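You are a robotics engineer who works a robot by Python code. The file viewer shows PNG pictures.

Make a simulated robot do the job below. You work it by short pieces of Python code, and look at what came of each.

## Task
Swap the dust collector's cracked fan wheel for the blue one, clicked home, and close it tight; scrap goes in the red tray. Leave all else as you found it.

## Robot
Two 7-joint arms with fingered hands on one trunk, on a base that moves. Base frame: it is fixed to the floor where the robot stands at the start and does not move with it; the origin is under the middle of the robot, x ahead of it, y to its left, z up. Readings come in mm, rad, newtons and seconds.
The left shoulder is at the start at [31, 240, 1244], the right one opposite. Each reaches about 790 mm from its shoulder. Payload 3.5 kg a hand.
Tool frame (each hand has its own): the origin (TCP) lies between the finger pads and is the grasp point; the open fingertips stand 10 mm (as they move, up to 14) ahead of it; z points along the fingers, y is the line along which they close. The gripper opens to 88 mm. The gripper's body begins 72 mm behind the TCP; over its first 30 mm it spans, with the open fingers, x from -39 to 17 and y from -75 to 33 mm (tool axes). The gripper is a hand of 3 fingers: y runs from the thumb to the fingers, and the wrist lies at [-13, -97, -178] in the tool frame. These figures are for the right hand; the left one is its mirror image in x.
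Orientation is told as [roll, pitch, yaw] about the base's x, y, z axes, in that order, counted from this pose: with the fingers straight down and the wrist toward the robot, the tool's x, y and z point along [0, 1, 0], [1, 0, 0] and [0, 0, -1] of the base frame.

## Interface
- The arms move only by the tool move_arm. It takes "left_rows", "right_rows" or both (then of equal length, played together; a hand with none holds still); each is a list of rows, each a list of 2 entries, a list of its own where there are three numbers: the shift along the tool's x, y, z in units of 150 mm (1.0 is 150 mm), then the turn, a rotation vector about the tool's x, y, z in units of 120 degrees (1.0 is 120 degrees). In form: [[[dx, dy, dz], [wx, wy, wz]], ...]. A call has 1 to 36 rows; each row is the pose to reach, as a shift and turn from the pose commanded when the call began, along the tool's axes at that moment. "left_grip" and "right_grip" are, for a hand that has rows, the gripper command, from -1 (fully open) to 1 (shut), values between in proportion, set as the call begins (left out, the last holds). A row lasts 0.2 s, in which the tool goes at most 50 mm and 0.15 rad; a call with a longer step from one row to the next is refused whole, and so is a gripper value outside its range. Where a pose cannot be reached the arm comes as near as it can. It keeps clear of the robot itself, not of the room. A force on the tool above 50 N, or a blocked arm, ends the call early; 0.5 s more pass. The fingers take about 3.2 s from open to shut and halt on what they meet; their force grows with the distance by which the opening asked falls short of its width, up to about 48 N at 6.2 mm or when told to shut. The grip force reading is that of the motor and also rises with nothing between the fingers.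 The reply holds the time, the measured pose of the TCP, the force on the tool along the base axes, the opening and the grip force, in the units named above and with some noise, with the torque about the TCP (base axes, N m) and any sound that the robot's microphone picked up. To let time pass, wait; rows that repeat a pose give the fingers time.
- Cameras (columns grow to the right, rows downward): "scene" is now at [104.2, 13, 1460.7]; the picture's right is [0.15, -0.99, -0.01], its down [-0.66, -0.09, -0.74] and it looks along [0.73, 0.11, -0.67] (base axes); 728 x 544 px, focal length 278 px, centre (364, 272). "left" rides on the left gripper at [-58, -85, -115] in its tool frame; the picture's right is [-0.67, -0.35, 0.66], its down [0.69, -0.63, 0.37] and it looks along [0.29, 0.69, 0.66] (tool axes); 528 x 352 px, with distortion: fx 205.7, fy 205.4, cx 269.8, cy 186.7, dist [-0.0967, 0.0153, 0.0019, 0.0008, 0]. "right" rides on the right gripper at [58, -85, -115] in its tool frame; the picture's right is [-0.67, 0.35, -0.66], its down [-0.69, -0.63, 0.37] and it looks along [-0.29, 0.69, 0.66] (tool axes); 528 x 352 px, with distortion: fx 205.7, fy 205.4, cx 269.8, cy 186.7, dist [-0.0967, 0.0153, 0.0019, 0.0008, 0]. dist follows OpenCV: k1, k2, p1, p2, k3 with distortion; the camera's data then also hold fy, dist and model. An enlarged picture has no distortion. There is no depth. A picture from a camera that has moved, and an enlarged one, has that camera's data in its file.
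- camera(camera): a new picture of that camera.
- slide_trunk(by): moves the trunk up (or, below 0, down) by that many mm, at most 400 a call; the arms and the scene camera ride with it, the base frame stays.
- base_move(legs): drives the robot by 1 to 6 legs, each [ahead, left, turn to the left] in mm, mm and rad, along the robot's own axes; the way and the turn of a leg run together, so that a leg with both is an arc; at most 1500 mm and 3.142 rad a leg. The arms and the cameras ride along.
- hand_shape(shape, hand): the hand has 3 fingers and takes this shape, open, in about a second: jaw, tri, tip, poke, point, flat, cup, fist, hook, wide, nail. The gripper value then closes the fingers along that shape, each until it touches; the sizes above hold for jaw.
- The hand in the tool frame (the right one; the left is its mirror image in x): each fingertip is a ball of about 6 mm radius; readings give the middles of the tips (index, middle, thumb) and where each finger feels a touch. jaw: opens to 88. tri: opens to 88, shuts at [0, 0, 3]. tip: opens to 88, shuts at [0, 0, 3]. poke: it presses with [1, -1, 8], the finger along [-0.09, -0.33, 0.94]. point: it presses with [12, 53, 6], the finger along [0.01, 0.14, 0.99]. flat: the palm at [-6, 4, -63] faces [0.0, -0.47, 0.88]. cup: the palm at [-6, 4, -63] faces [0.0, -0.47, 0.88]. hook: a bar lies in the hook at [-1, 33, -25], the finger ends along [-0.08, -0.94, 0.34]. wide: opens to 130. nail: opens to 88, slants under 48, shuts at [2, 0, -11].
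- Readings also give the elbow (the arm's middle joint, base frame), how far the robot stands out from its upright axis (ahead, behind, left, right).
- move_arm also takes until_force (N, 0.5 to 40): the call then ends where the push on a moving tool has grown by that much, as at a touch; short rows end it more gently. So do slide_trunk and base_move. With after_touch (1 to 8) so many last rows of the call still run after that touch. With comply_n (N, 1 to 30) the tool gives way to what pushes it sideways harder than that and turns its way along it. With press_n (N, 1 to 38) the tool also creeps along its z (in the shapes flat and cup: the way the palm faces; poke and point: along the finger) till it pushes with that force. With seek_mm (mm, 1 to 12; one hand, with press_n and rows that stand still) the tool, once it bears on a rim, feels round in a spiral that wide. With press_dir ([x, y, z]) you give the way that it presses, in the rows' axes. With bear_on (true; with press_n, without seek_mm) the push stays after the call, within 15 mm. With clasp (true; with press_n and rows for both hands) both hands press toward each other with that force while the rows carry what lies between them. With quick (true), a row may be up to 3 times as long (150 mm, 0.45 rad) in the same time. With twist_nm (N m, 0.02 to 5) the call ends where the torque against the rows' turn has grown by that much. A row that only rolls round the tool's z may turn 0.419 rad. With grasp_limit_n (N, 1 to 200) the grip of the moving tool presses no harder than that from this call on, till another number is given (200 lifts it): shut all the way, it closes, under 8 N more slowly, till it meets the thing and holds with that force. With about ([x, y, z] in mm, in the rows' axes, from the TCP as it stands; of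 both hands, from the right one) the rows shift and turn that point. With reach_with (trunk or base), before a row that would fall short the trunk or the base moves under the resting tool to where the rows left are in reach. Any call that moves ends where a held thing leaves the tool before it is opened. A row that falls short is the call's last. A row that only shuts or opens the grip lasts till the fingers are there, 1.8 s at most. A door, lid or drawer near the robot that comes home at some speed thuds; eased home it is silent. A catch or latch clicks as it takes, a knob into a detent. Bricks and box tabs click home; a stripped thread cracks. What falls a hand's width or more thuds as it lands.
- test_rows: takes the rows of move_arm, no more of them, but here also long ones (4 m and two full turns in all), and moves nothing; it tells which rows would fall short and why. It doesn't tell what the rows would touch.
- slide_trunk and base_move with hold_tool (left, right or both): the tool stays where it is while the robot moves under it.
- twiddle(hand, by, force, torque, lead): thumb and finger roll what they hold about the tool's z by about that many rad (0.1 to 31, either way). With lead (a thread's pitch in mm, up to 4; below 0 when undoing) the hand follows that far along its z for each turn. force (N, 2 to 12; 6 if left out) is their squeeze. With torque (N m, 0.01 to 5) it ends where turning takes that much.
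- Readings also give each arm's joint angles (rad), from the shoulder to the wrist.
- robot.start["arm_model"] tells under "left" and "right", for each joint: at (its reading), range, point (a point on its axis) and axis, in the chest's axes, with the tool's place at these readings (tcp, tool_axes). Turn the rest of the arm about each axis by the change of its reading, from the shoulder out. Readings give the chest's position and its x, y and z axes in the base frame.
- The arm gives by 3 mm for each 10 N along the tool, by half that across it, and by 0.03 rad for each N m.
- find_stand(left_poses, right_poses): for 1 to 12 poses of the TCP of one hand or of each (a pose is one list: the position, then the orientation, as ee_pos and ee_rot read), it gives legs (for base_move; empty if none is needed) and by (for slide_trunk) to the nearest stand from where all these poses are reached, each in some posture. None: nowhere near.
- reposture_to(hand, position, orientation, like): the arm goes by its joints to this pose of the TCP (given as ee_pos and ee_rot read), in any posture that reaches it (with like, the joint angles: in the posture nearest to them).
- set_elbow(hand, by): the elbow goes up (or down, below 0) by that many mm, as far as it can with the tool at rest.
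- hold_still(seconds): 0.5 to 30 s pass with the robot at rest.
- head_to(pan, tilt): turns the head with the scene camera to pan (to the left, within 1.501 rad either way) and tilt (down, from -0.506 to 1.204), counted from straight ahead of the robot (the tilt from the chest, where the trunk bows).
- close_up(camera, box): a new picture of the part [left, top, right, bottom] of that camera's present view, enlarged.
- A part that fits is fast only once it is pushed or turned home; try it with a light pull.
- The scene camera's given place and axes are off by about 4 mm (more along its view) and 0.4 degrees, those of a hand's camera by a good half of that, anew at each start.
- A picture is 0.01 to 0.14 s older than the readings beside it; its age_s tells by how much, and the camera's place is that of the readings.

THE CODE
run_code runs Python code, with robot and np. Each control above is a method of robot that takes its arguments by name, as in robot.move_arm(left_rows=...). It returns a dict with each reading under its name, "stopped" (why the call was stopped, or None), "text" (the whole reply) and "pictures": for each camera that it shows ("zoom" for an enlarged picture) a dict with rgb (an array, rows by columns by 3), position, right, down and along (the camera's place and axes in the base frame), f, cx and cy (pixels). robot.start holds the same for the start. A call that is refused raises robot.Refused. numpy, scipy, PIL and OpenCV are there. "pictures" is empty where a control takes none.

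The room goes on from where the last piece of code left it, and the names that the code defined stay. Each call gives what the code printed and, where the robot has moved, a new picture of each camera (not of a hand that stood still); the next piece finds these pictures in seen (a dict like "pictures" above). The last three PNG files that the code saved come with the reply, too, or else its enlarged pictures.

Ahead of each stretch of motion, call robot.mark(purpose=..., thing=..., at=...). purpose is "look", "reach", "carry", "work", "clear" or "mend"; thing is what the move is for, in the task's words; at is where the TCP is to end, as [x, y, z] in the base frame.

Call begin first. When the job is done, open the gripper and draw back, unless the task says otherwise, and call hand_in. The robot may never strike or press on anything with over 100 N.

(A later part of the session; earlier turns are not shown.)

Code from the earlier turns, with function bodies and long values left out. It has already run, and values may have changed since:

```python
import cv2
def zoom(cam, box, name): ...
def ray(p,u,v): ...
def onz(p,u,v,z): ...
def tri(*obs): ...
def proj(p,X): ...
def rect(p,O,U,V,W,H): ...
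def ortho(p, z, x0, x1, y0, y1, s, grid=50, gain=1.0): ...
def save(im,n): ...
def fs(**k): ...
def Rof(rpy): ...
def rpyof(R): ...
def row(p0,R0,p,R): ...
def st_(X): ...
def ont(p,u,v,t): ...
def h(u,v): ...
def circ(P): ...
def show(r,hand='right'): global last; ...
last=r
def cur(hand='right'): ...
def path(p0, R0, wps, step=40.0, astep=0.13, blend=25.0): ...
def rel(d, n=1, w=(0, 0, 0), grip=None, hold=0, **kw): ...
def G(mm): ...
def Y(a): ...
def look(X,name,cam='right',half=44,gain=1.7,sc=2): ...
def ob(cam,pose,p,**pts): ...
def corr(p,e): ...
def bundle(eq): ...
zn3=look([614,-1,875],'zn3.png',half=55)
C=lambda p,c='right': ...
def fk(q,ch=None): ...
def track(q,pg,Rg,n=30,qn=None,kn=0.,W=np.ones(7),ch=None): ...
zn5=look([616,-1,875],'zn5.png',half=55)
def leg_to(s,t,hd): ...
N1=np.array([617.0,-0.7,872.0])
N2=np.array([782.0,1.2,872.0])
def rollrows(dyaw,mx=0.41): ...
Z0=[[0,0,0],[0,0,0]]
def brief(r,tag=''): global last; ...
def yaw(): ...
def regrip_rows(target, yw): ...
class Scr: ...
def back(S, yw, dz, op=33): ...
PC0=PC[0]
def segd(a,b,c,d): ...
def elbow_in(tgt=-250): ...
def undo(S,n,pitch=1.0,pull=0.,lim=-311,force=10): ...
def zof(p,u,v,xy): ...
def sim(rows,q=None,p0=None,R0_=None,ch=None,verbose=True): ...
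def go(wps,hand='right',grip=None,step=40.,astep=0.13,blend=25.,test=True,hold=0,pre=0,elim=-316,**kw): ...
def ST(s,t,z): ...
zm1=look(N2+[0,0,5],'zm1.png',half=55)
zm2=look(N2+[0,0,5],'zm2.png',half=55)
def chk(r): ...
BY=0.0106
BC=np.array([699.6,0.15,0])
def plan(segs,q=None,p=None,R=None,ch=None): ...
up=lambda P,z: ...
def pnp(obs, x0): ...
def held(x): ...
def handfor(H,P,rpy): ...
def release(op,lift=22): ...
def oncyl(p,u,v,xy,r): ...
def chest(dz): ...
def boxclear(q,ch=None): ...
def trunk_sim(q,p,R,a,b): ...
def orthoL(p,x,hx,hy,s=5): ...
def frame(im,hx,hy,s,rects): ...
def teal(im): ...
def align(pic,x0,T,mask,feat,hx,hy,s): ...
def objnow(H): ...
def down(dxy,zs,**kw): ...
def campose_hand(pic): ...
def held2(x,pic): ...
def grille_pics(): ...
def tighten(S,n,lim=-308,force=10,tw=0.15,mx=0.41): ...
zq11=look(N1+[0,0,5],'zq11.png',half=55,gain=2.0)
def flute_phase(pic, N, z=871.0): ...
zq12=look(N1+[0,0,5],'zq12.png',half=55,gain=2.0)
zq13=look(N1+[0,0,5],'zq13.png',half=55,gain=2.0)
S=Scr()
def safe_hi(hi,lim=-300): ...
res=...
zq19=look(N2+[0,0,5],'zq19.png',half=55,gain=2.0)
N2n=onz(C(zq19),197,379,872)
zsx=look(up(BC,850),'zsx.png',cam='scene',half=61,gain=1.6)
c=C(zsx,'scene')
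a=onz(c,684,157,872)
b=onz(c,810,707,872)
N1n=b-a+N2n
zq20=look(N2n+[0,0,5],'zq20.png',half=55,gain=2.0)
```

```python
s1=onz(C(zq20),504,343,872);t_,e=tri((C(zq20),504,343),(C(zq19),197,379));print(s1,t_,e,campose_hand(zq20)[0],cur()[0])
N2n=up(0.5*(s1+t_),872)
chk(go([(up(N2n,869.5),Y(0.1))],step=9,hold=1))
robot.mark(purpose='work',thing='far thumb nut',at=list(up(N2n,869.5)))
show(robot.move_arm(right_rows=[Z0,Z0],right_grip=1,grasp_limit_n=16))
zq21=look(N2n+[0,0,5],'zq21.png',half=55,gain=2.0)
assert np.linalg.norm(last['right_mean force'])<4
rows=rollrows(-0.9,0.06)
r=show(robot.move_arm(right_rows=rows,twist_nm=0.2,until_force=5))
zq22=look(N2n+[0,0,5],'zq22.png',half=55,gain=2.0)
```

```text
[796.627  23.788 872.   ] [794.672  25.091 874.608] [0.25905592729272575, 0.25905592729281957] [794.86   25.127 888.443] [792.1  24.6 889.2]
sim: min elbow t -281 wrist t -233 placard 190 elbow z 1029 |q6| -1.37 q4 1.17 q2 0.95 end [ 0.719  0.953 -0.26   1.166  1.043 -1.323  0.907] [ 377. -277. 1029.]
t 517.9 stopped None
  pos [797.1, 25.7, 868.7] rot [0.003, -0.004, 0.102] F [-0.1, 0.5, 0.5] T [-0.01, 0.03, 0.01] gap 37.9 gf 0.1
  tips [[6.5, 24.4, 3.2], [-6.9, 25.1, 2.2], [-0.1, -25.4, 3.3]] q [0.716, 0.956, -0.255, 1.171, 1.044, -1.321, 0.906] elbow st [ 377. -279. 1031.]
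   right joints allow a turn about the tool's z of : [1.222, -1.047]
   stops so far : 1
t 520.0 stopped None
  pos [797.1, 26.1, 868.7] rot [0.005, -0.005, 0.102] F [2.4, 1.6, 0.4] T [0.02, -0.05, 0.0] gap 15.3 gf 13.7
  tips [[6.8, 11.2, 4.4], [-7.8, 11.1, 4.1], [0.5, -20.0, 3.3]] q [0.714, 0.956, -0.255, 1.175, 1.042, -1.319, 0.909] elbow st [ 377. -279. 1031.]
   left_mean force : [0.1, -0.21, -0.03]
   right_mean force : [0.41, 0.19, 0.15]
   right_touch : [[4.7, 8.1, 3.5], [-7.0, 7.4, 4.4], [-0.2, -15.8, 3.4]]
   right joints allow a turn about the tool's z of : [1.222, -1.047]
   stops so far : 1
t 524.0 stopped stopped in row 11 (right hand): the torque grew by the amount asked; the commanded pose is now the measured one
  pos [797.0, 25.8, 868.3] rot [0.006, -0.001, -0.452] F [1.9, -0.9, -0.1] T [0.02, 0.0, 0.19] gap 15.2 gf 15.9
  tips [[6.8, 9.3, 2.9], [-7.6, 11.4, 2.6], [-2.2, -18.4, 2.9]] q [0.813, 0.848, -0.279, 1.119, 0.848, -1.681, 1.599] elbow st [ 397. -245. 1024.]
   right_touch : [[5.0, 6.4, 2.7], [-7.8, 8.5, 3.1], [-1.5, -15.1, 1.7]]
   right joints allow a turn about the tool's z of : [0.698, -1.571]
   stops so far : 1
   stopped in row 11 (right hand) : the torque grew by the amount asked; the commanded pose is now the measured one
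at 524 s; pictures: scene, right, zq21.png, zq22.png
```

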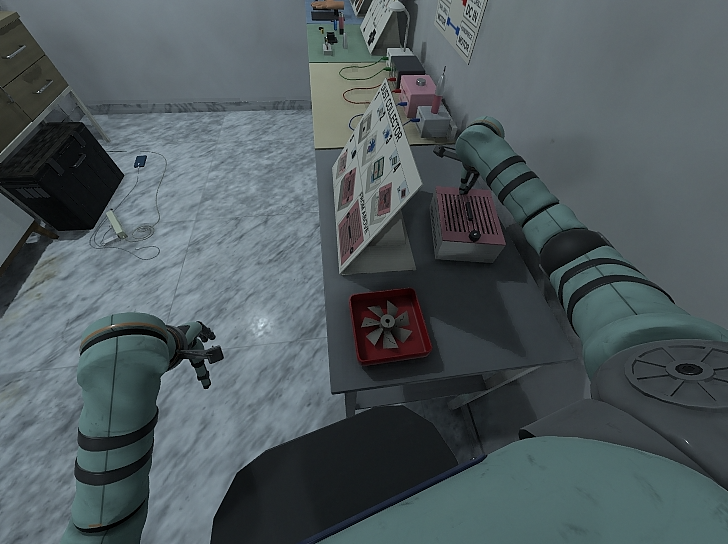

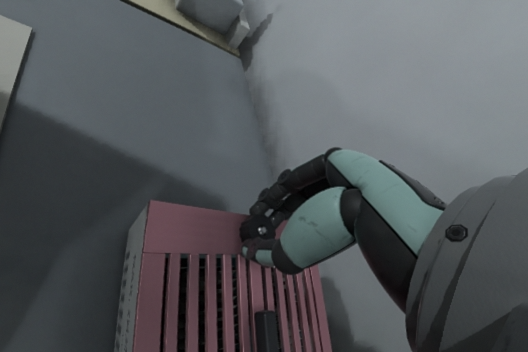

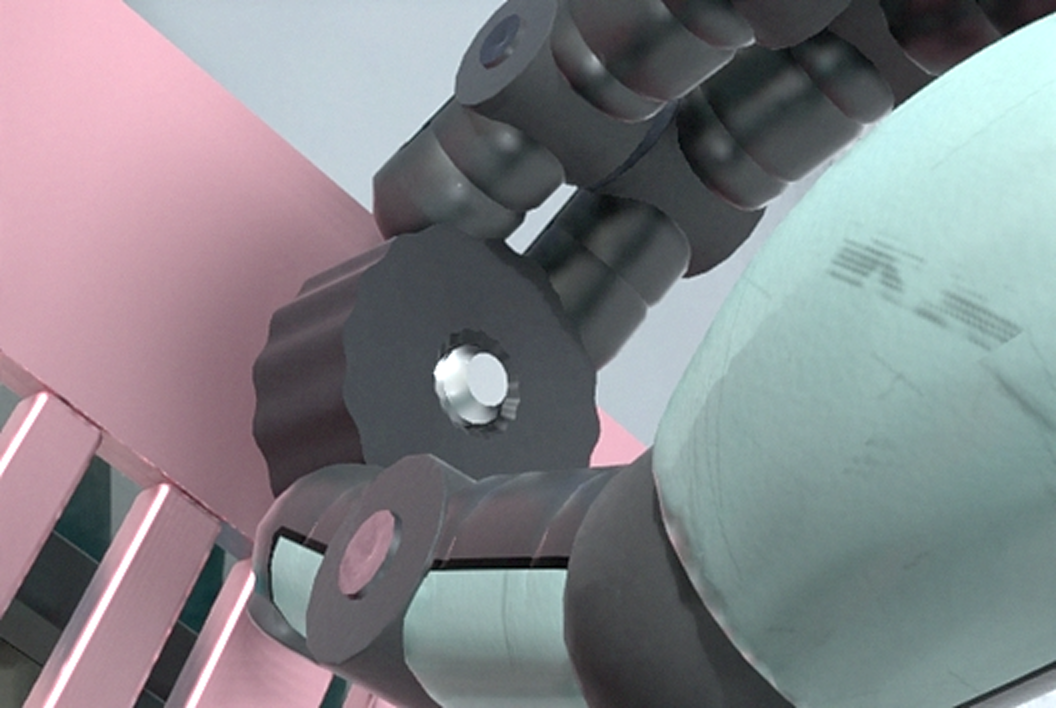

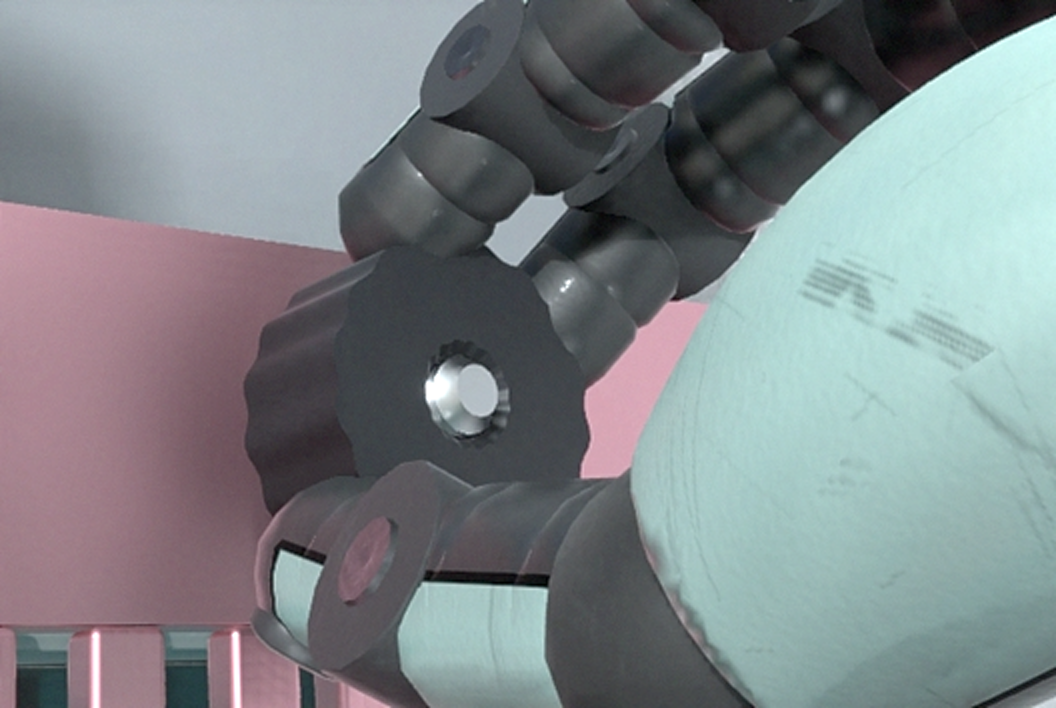

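```python
rows=rollrows(-0.15,0.04)
r=show(robot.move_arm(right_rows=rows+[rows[-1]],twist_nm=0.08,until_force=4))
zq23=look(N2n+[0,0,5],'zq23.png',half=55,gain=2.0)
```

```text
t 525.2 stopped stopped in row 4 (right hand): the force on the tool changed by as much as was asked; the commanded pose now lies on the row's line, as far along as the tool got
  pos [799.3, 26.7, 868.5] rot [0.007, 0.006, -0.527] F [6.9, -0.6, -0.6] T [-0.04, 0.0, -0.02] gap 13.4 gf 16.1
  tips [[6.4, 7.4, 1.9], [-6.2, 12.8, 3.9], [8.3, -13.9, 0.7]] q [0.838, 0.824, -0.272, 1.084, 0.833, -1.731, 1.672] elbow st [ 405. -234. 1025.]
   right_touch : [[5.1, 5.5, 1.6], [-4.8, 9.2, 4.1], [5.3, -10.6, 1.4]]
   right joints allow a turn about the tool's z of : [0.698, -1.571]
   stops so far : 1
   stopped in row 4 (right hand) : the force on the tool changed by as much as was asked; the commanded pose now lies on the row's line, as far along as the tool got
at 525 s; pictures: scene, right, zq23.png
```

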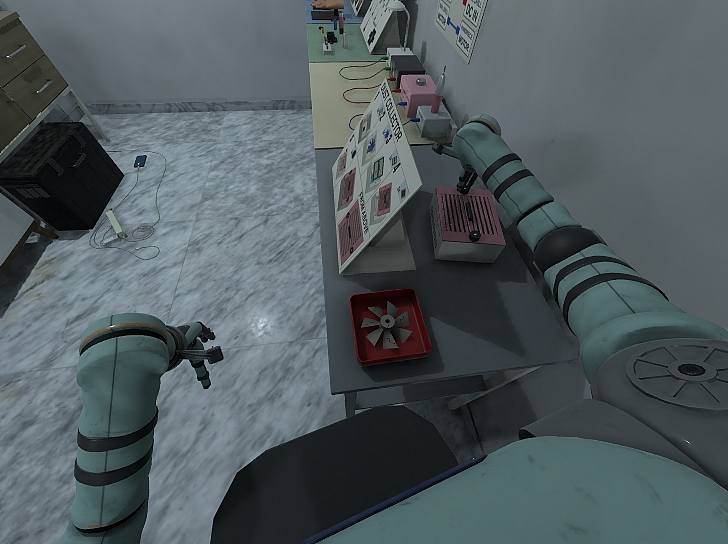

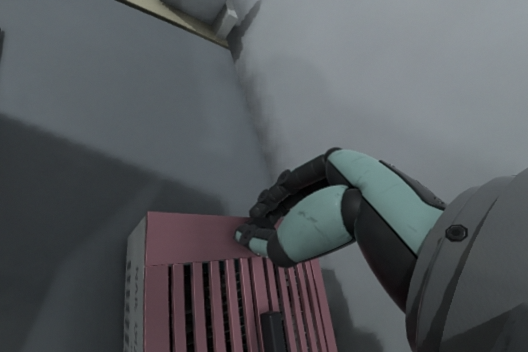

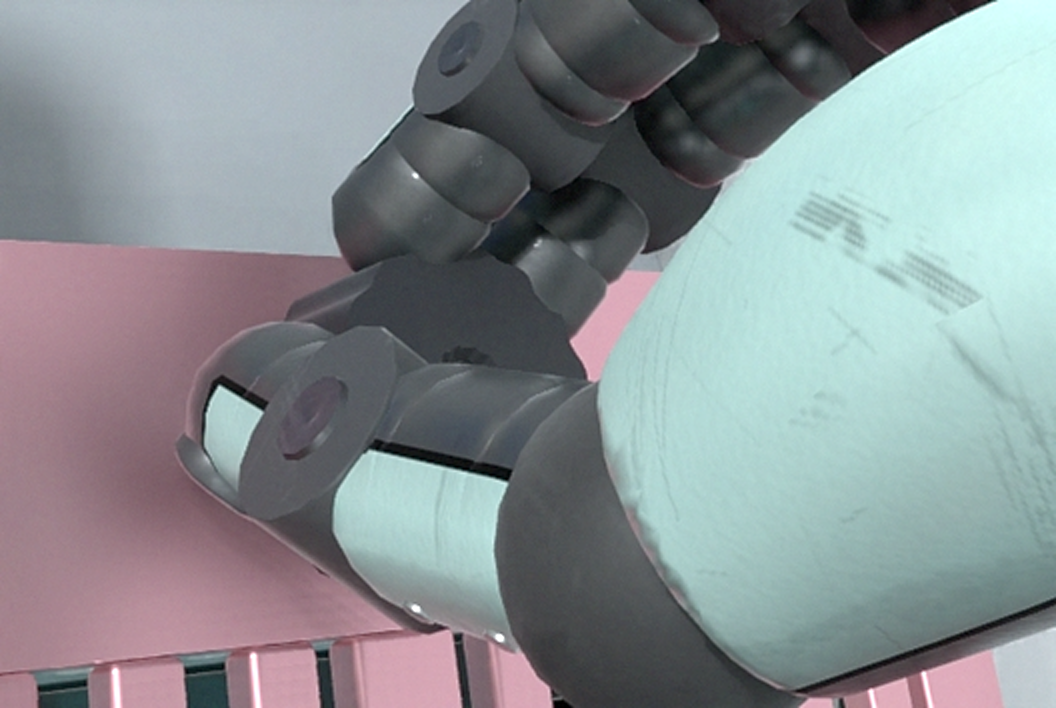

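```python
robot.mark(purpose='clear',thing='far thumb nut',at=list(up(N2n,900)))
brief(robot.move_arm(right_rows=[Z0],right_grip=G(44)))
zq24=look(N2n+[0,0,5],'zq24.png',half=55,gain=2.0)
def nutview(pic,uv,label):
    c=C(pic);cn=onz(c,*uv,872);im=orthoL(c,np.r_[cn[:2],870.9,0,0,0],17,17,14)
    im=np.clip(255*(im/255.*1.8)**0.9,0,255).astype(np.uint8)
    for k in range(16):
        a=k*np.pi/8;u=np.array([-np.sin(a),-np.cos(a)]);cv2.line(im,tuple((238+u*190).astype(int).tolist()),tuple((238+u*215).astype(int).tolist()),(255,0,0),1)
    cv2.putText(im,label,(5,18),0,0.6,(255,255,0),2);return im
```

```text
t 527.1 [799.1, 25.9, 869.8] rot [0.007, 0.006, -0.527] F [-0.6, 0.0, -0.1] Tz 0.02 gap 44.2 el -234  {'right_mean force': [2.27, 0.82, -0.06]}
at 527 s; pictures: scene, right, zq24.png
```

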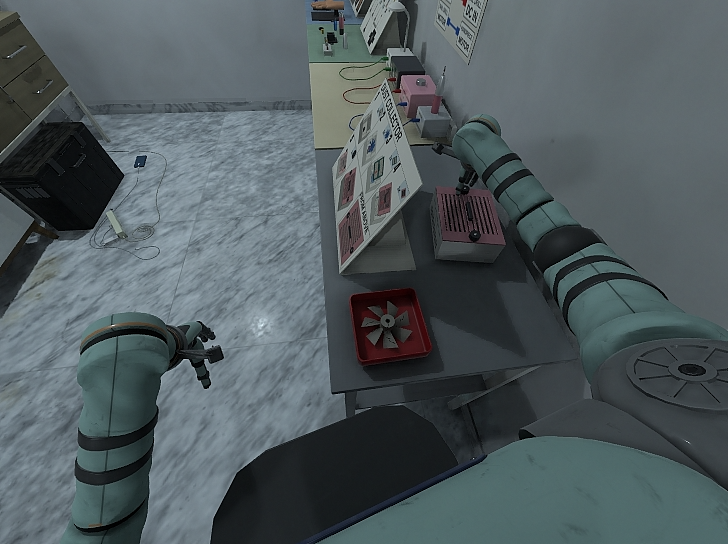

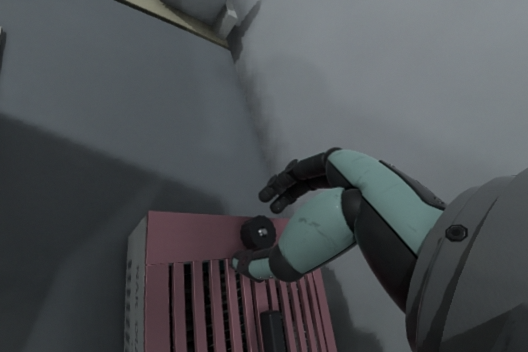

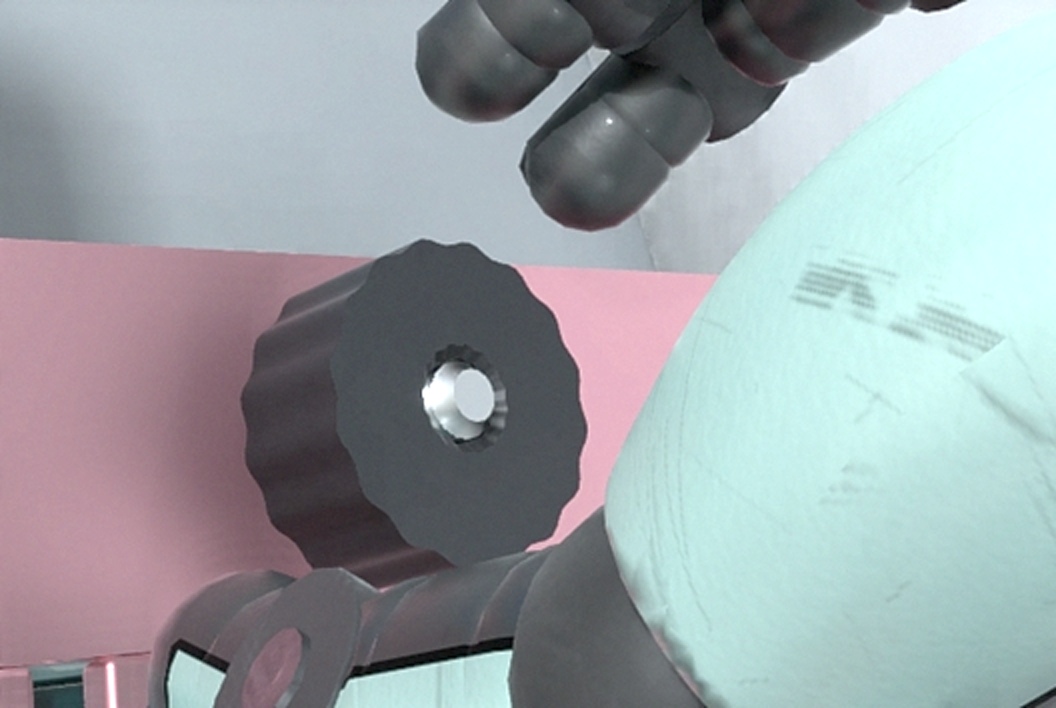

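```python
L=[(zm1,(490,358),'far start'),(zq21,(487,379),'far regrip'),(zq22,(478,390),'far .19'),(zq24,(474,395),'far now'),(zn3,(502,332),'near start'),(zq11,(493,390),'near .16'),(zq12,(494,391),'near .26'),(zq13,(485,381),'near end')]
V=[nutview(*l) for l in L]
save(np.vstack([np.hstack(V[:4]),np.hstack(V[4:])]),'o1.png')
def phase(pic,uv):
    c=C(pic);cn=onz(c,*uv,872);a0=np.arctan2(*(c['position']-cn)[[1,0]]);g=c['rgb'].astype(np.float32)[...,0]
    A=a0+np.linspace(-1.1,0.2,200);rr=np.linspace(10.5,14.5,161)
    P=np.stack([cn[0]+np.cos(A)[:,None]*rr,cn[1]+np.sin(A)[:,None]*rr,np.full((200,161),859.)],-1)
    q=proj(c,P.reshape(-1,3)).reshape(200,161,2).astype(np.float32);im=cv2.GaussianBlur(cv2.remap(g,q[...,0],q[...,1],cv2.INTER_LINEAR),(0,0),2)
    e=rr[np.argmax(np.diff(im,axis=1),1)];u=A-A.mean();out=[]
    for n in (14,16,18,20):
        M=np.c_[np.cos(n*A),np.sin(n*A),u**0,u,u*u];s=np.linalg.lstsq(M,e,rcond=None)[0]
        out.append((n,round(float(np.arctan2(s[1],s[0])/n),3),round(float(np.std(M@s-e)),3)))
    return out
for l in L: print(l[2],phase(*l[:2]))
print('tops',zof(C(zq24),465,398,onz(C(zq24),474,395,872))[2],zof(C(zq13),477,384,onz(C(zq13),485,381,872))[2],'start',zof(C(zn3),491,336,onz(C(zn3),502,332,872))[2])
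```

```text
far start [(14, -0.096, 0.144), (16, 0.02, 0.036), (18, 0.114, 0.108), (20, -0.129, 0.178)]
far regrip [(14, -0.209, 0.164), (16, 0.087, 0.042), (18, -0.034, 0.1), (20, -0.131, 0.187)]
far .19 [(14, 0.154, 0.164), (16, -0.061, 0.038), (18, 0.121, 0.108), (20, -0.049, 0.192)]
far now [(14, 0.154, 0.119), (16, -0.068, 0.021), (18, 0.109, 0.123), (20, -0.066, 0.181)]
near start [(14, 0.133, 0.13), (16, 0.008, 0.015), (18, -0.089, 0.117), (20, 0.147, 0.18)]
near .16 [(14, -0.197, 0.146), (16, -0.119, 0.022), (18, -0.061, 0.113), (20, -0.013, 0.186)]
near .26 [(14, 0.218, 0.156), (16, -0.179, 0.061), (18, -0.134, 0.135), (20, -0.106, 0.202)]
near end [(14, 0.195, 0.13), (16, -0.194, 0.02), (18, -0.145, 0.111), (20, -0.111, 0.175)]
tops 870.9056920448485 870.8167813902487 start 870.6792312004729
at 527 s; pictures: o1.png
```

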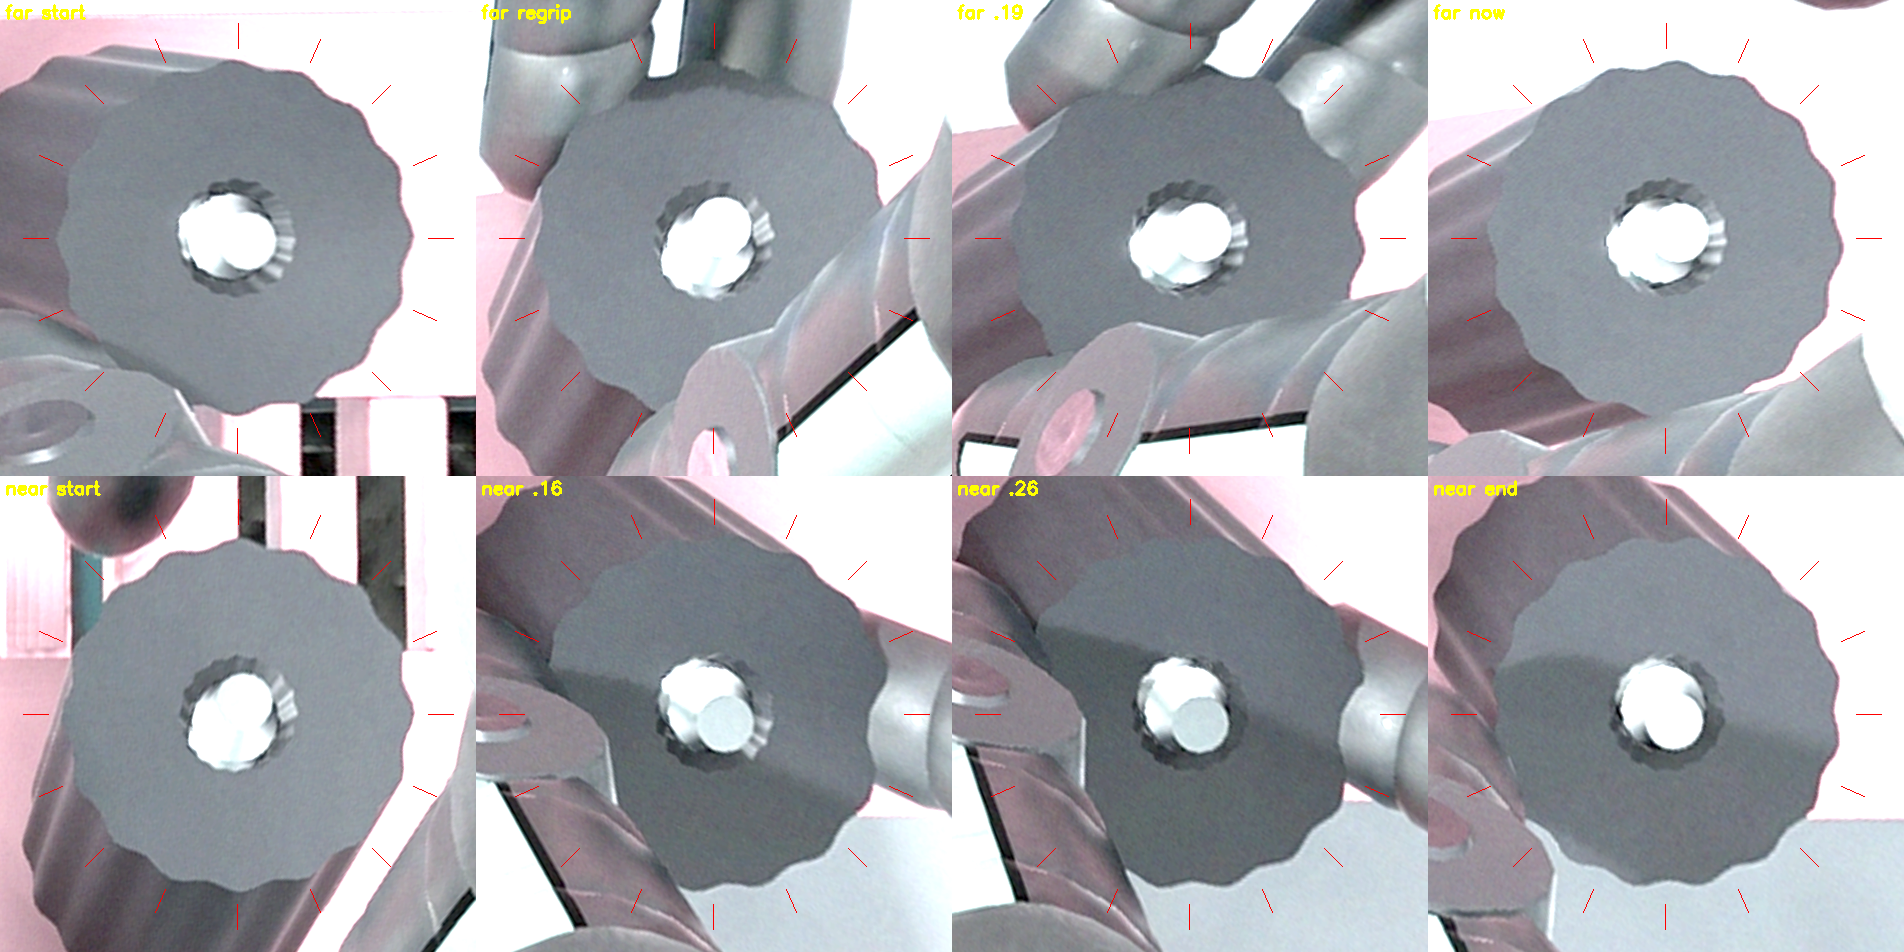

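```python
print('first undo stroke, far',phase(zm2,(486,371))[1],'near after twiddle',phase(zn5,(496,349))[1])
p,R=cur()
END=ST(610,-215,985)
robot.mark(purpose='clear',thing='dust collector',at=list(END))
chk(go([(up(p,915),Y(-0.52)),(END,Y(-0.55))],grip=-1,blend=20))
ze1=look([712,11,860],'ze1.png',half=110)
ze2=look([712,11,850],'ze2.png',cam='scene',half=70,gain=1.6,sc=1)
ze3=look([520,140,860],'ze3.png',cam='scene',half=200,gain=1.5,sc=1)
print('placard corner px',proj(C(ze3,'scene'),PC0))
```

```text
first undo stroke, far (16, -0.094, 0.018) near after twiddle (16, -0.113, 0.017)
sim: min elbow t -300 wrist t -179 placard 139 elbow z 982 |q6| -2.96 q4 1.10 q2 0.79 end [ 0.555  0.968 -0.003  1.959  1.816 -2.965  2.658] [ 346. -300. 1015.]
t 529.0 stopped None
  pos [643.8, 1.5, 985.0] rot [0.0, -0.006, -0.551] F [-0.3, 0.2, 0.3] T [0.0, 0.0, 0.01] gap 82.2 gf 0.0
  tips [[7.3, 47.6, 3.8], [-7.7, 49.0, 2.7], [0.0, -50.4, 1.3]] q [0.553, 1.075, -0.075, 1.976, 1.752, -2.772, 2.588] elbow st [ 339. -317. 1041.]
   right joints allow a turn about the tool's z of : [0.175, -2.793]
   stops so far : 1
placard corner px [[393.269 130.161]]
at 529 s; pictures: scene, right, ze1.png, ze2.png, ze3.png
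```

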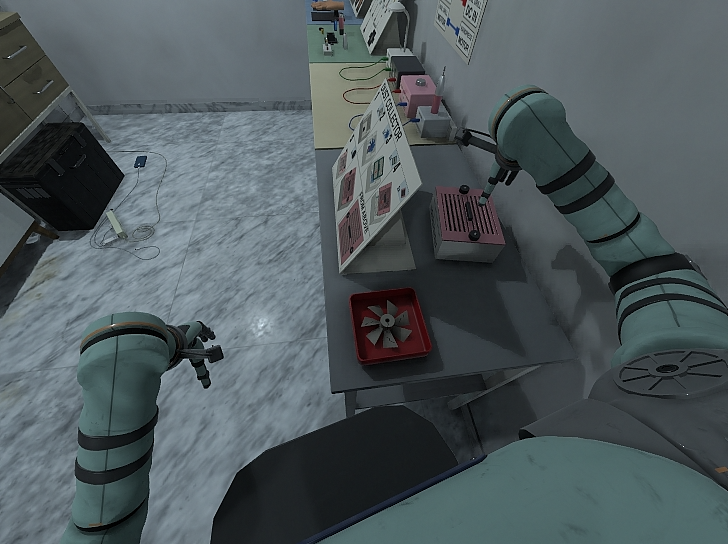

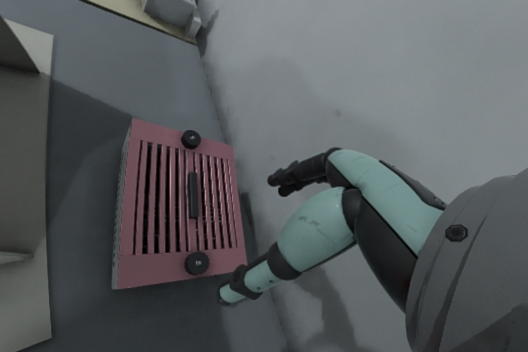

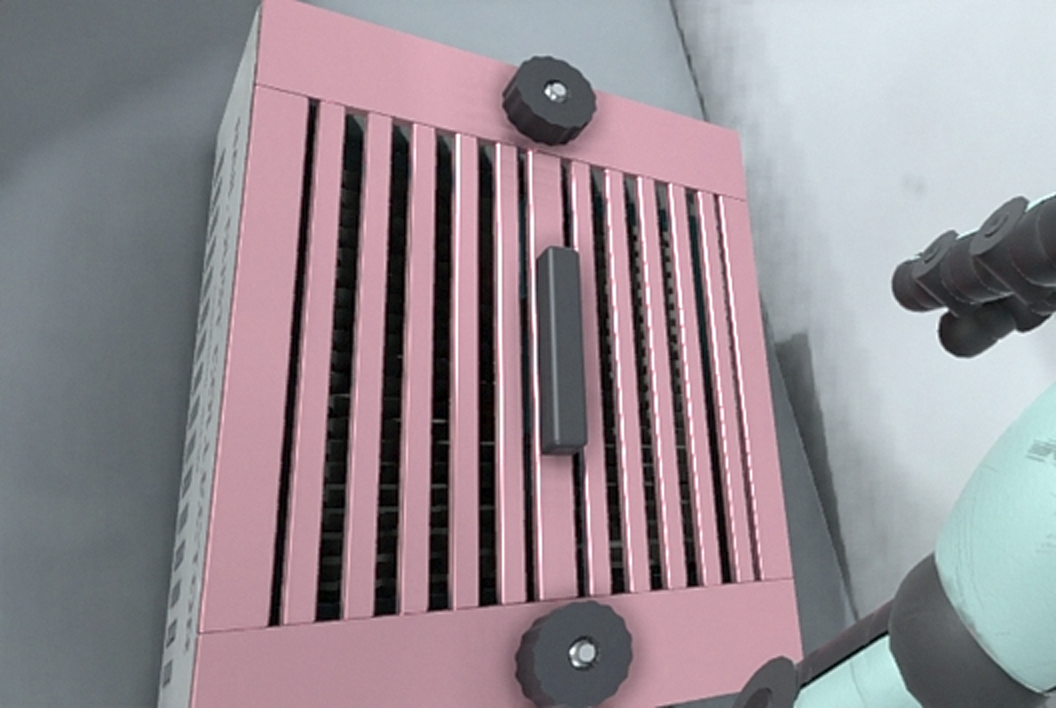

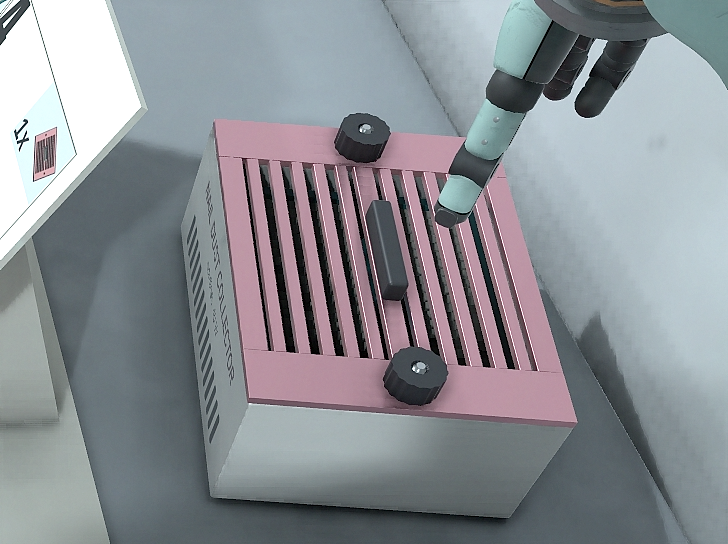

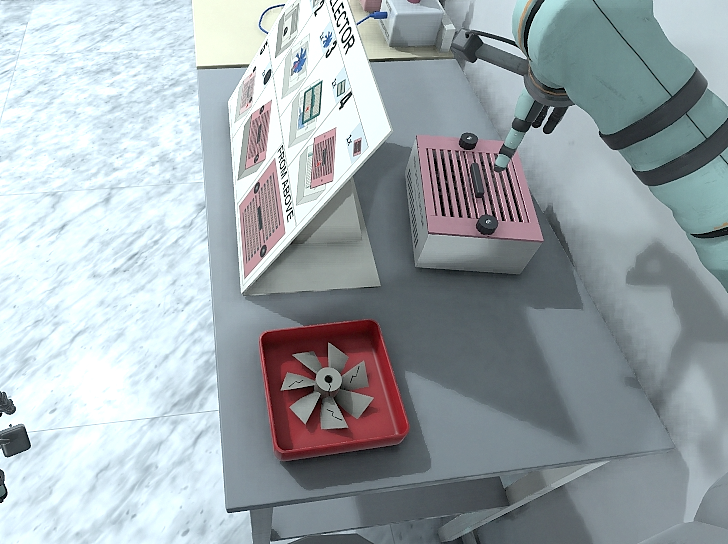

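Request:
hand_in()

```text
Handed in.
```

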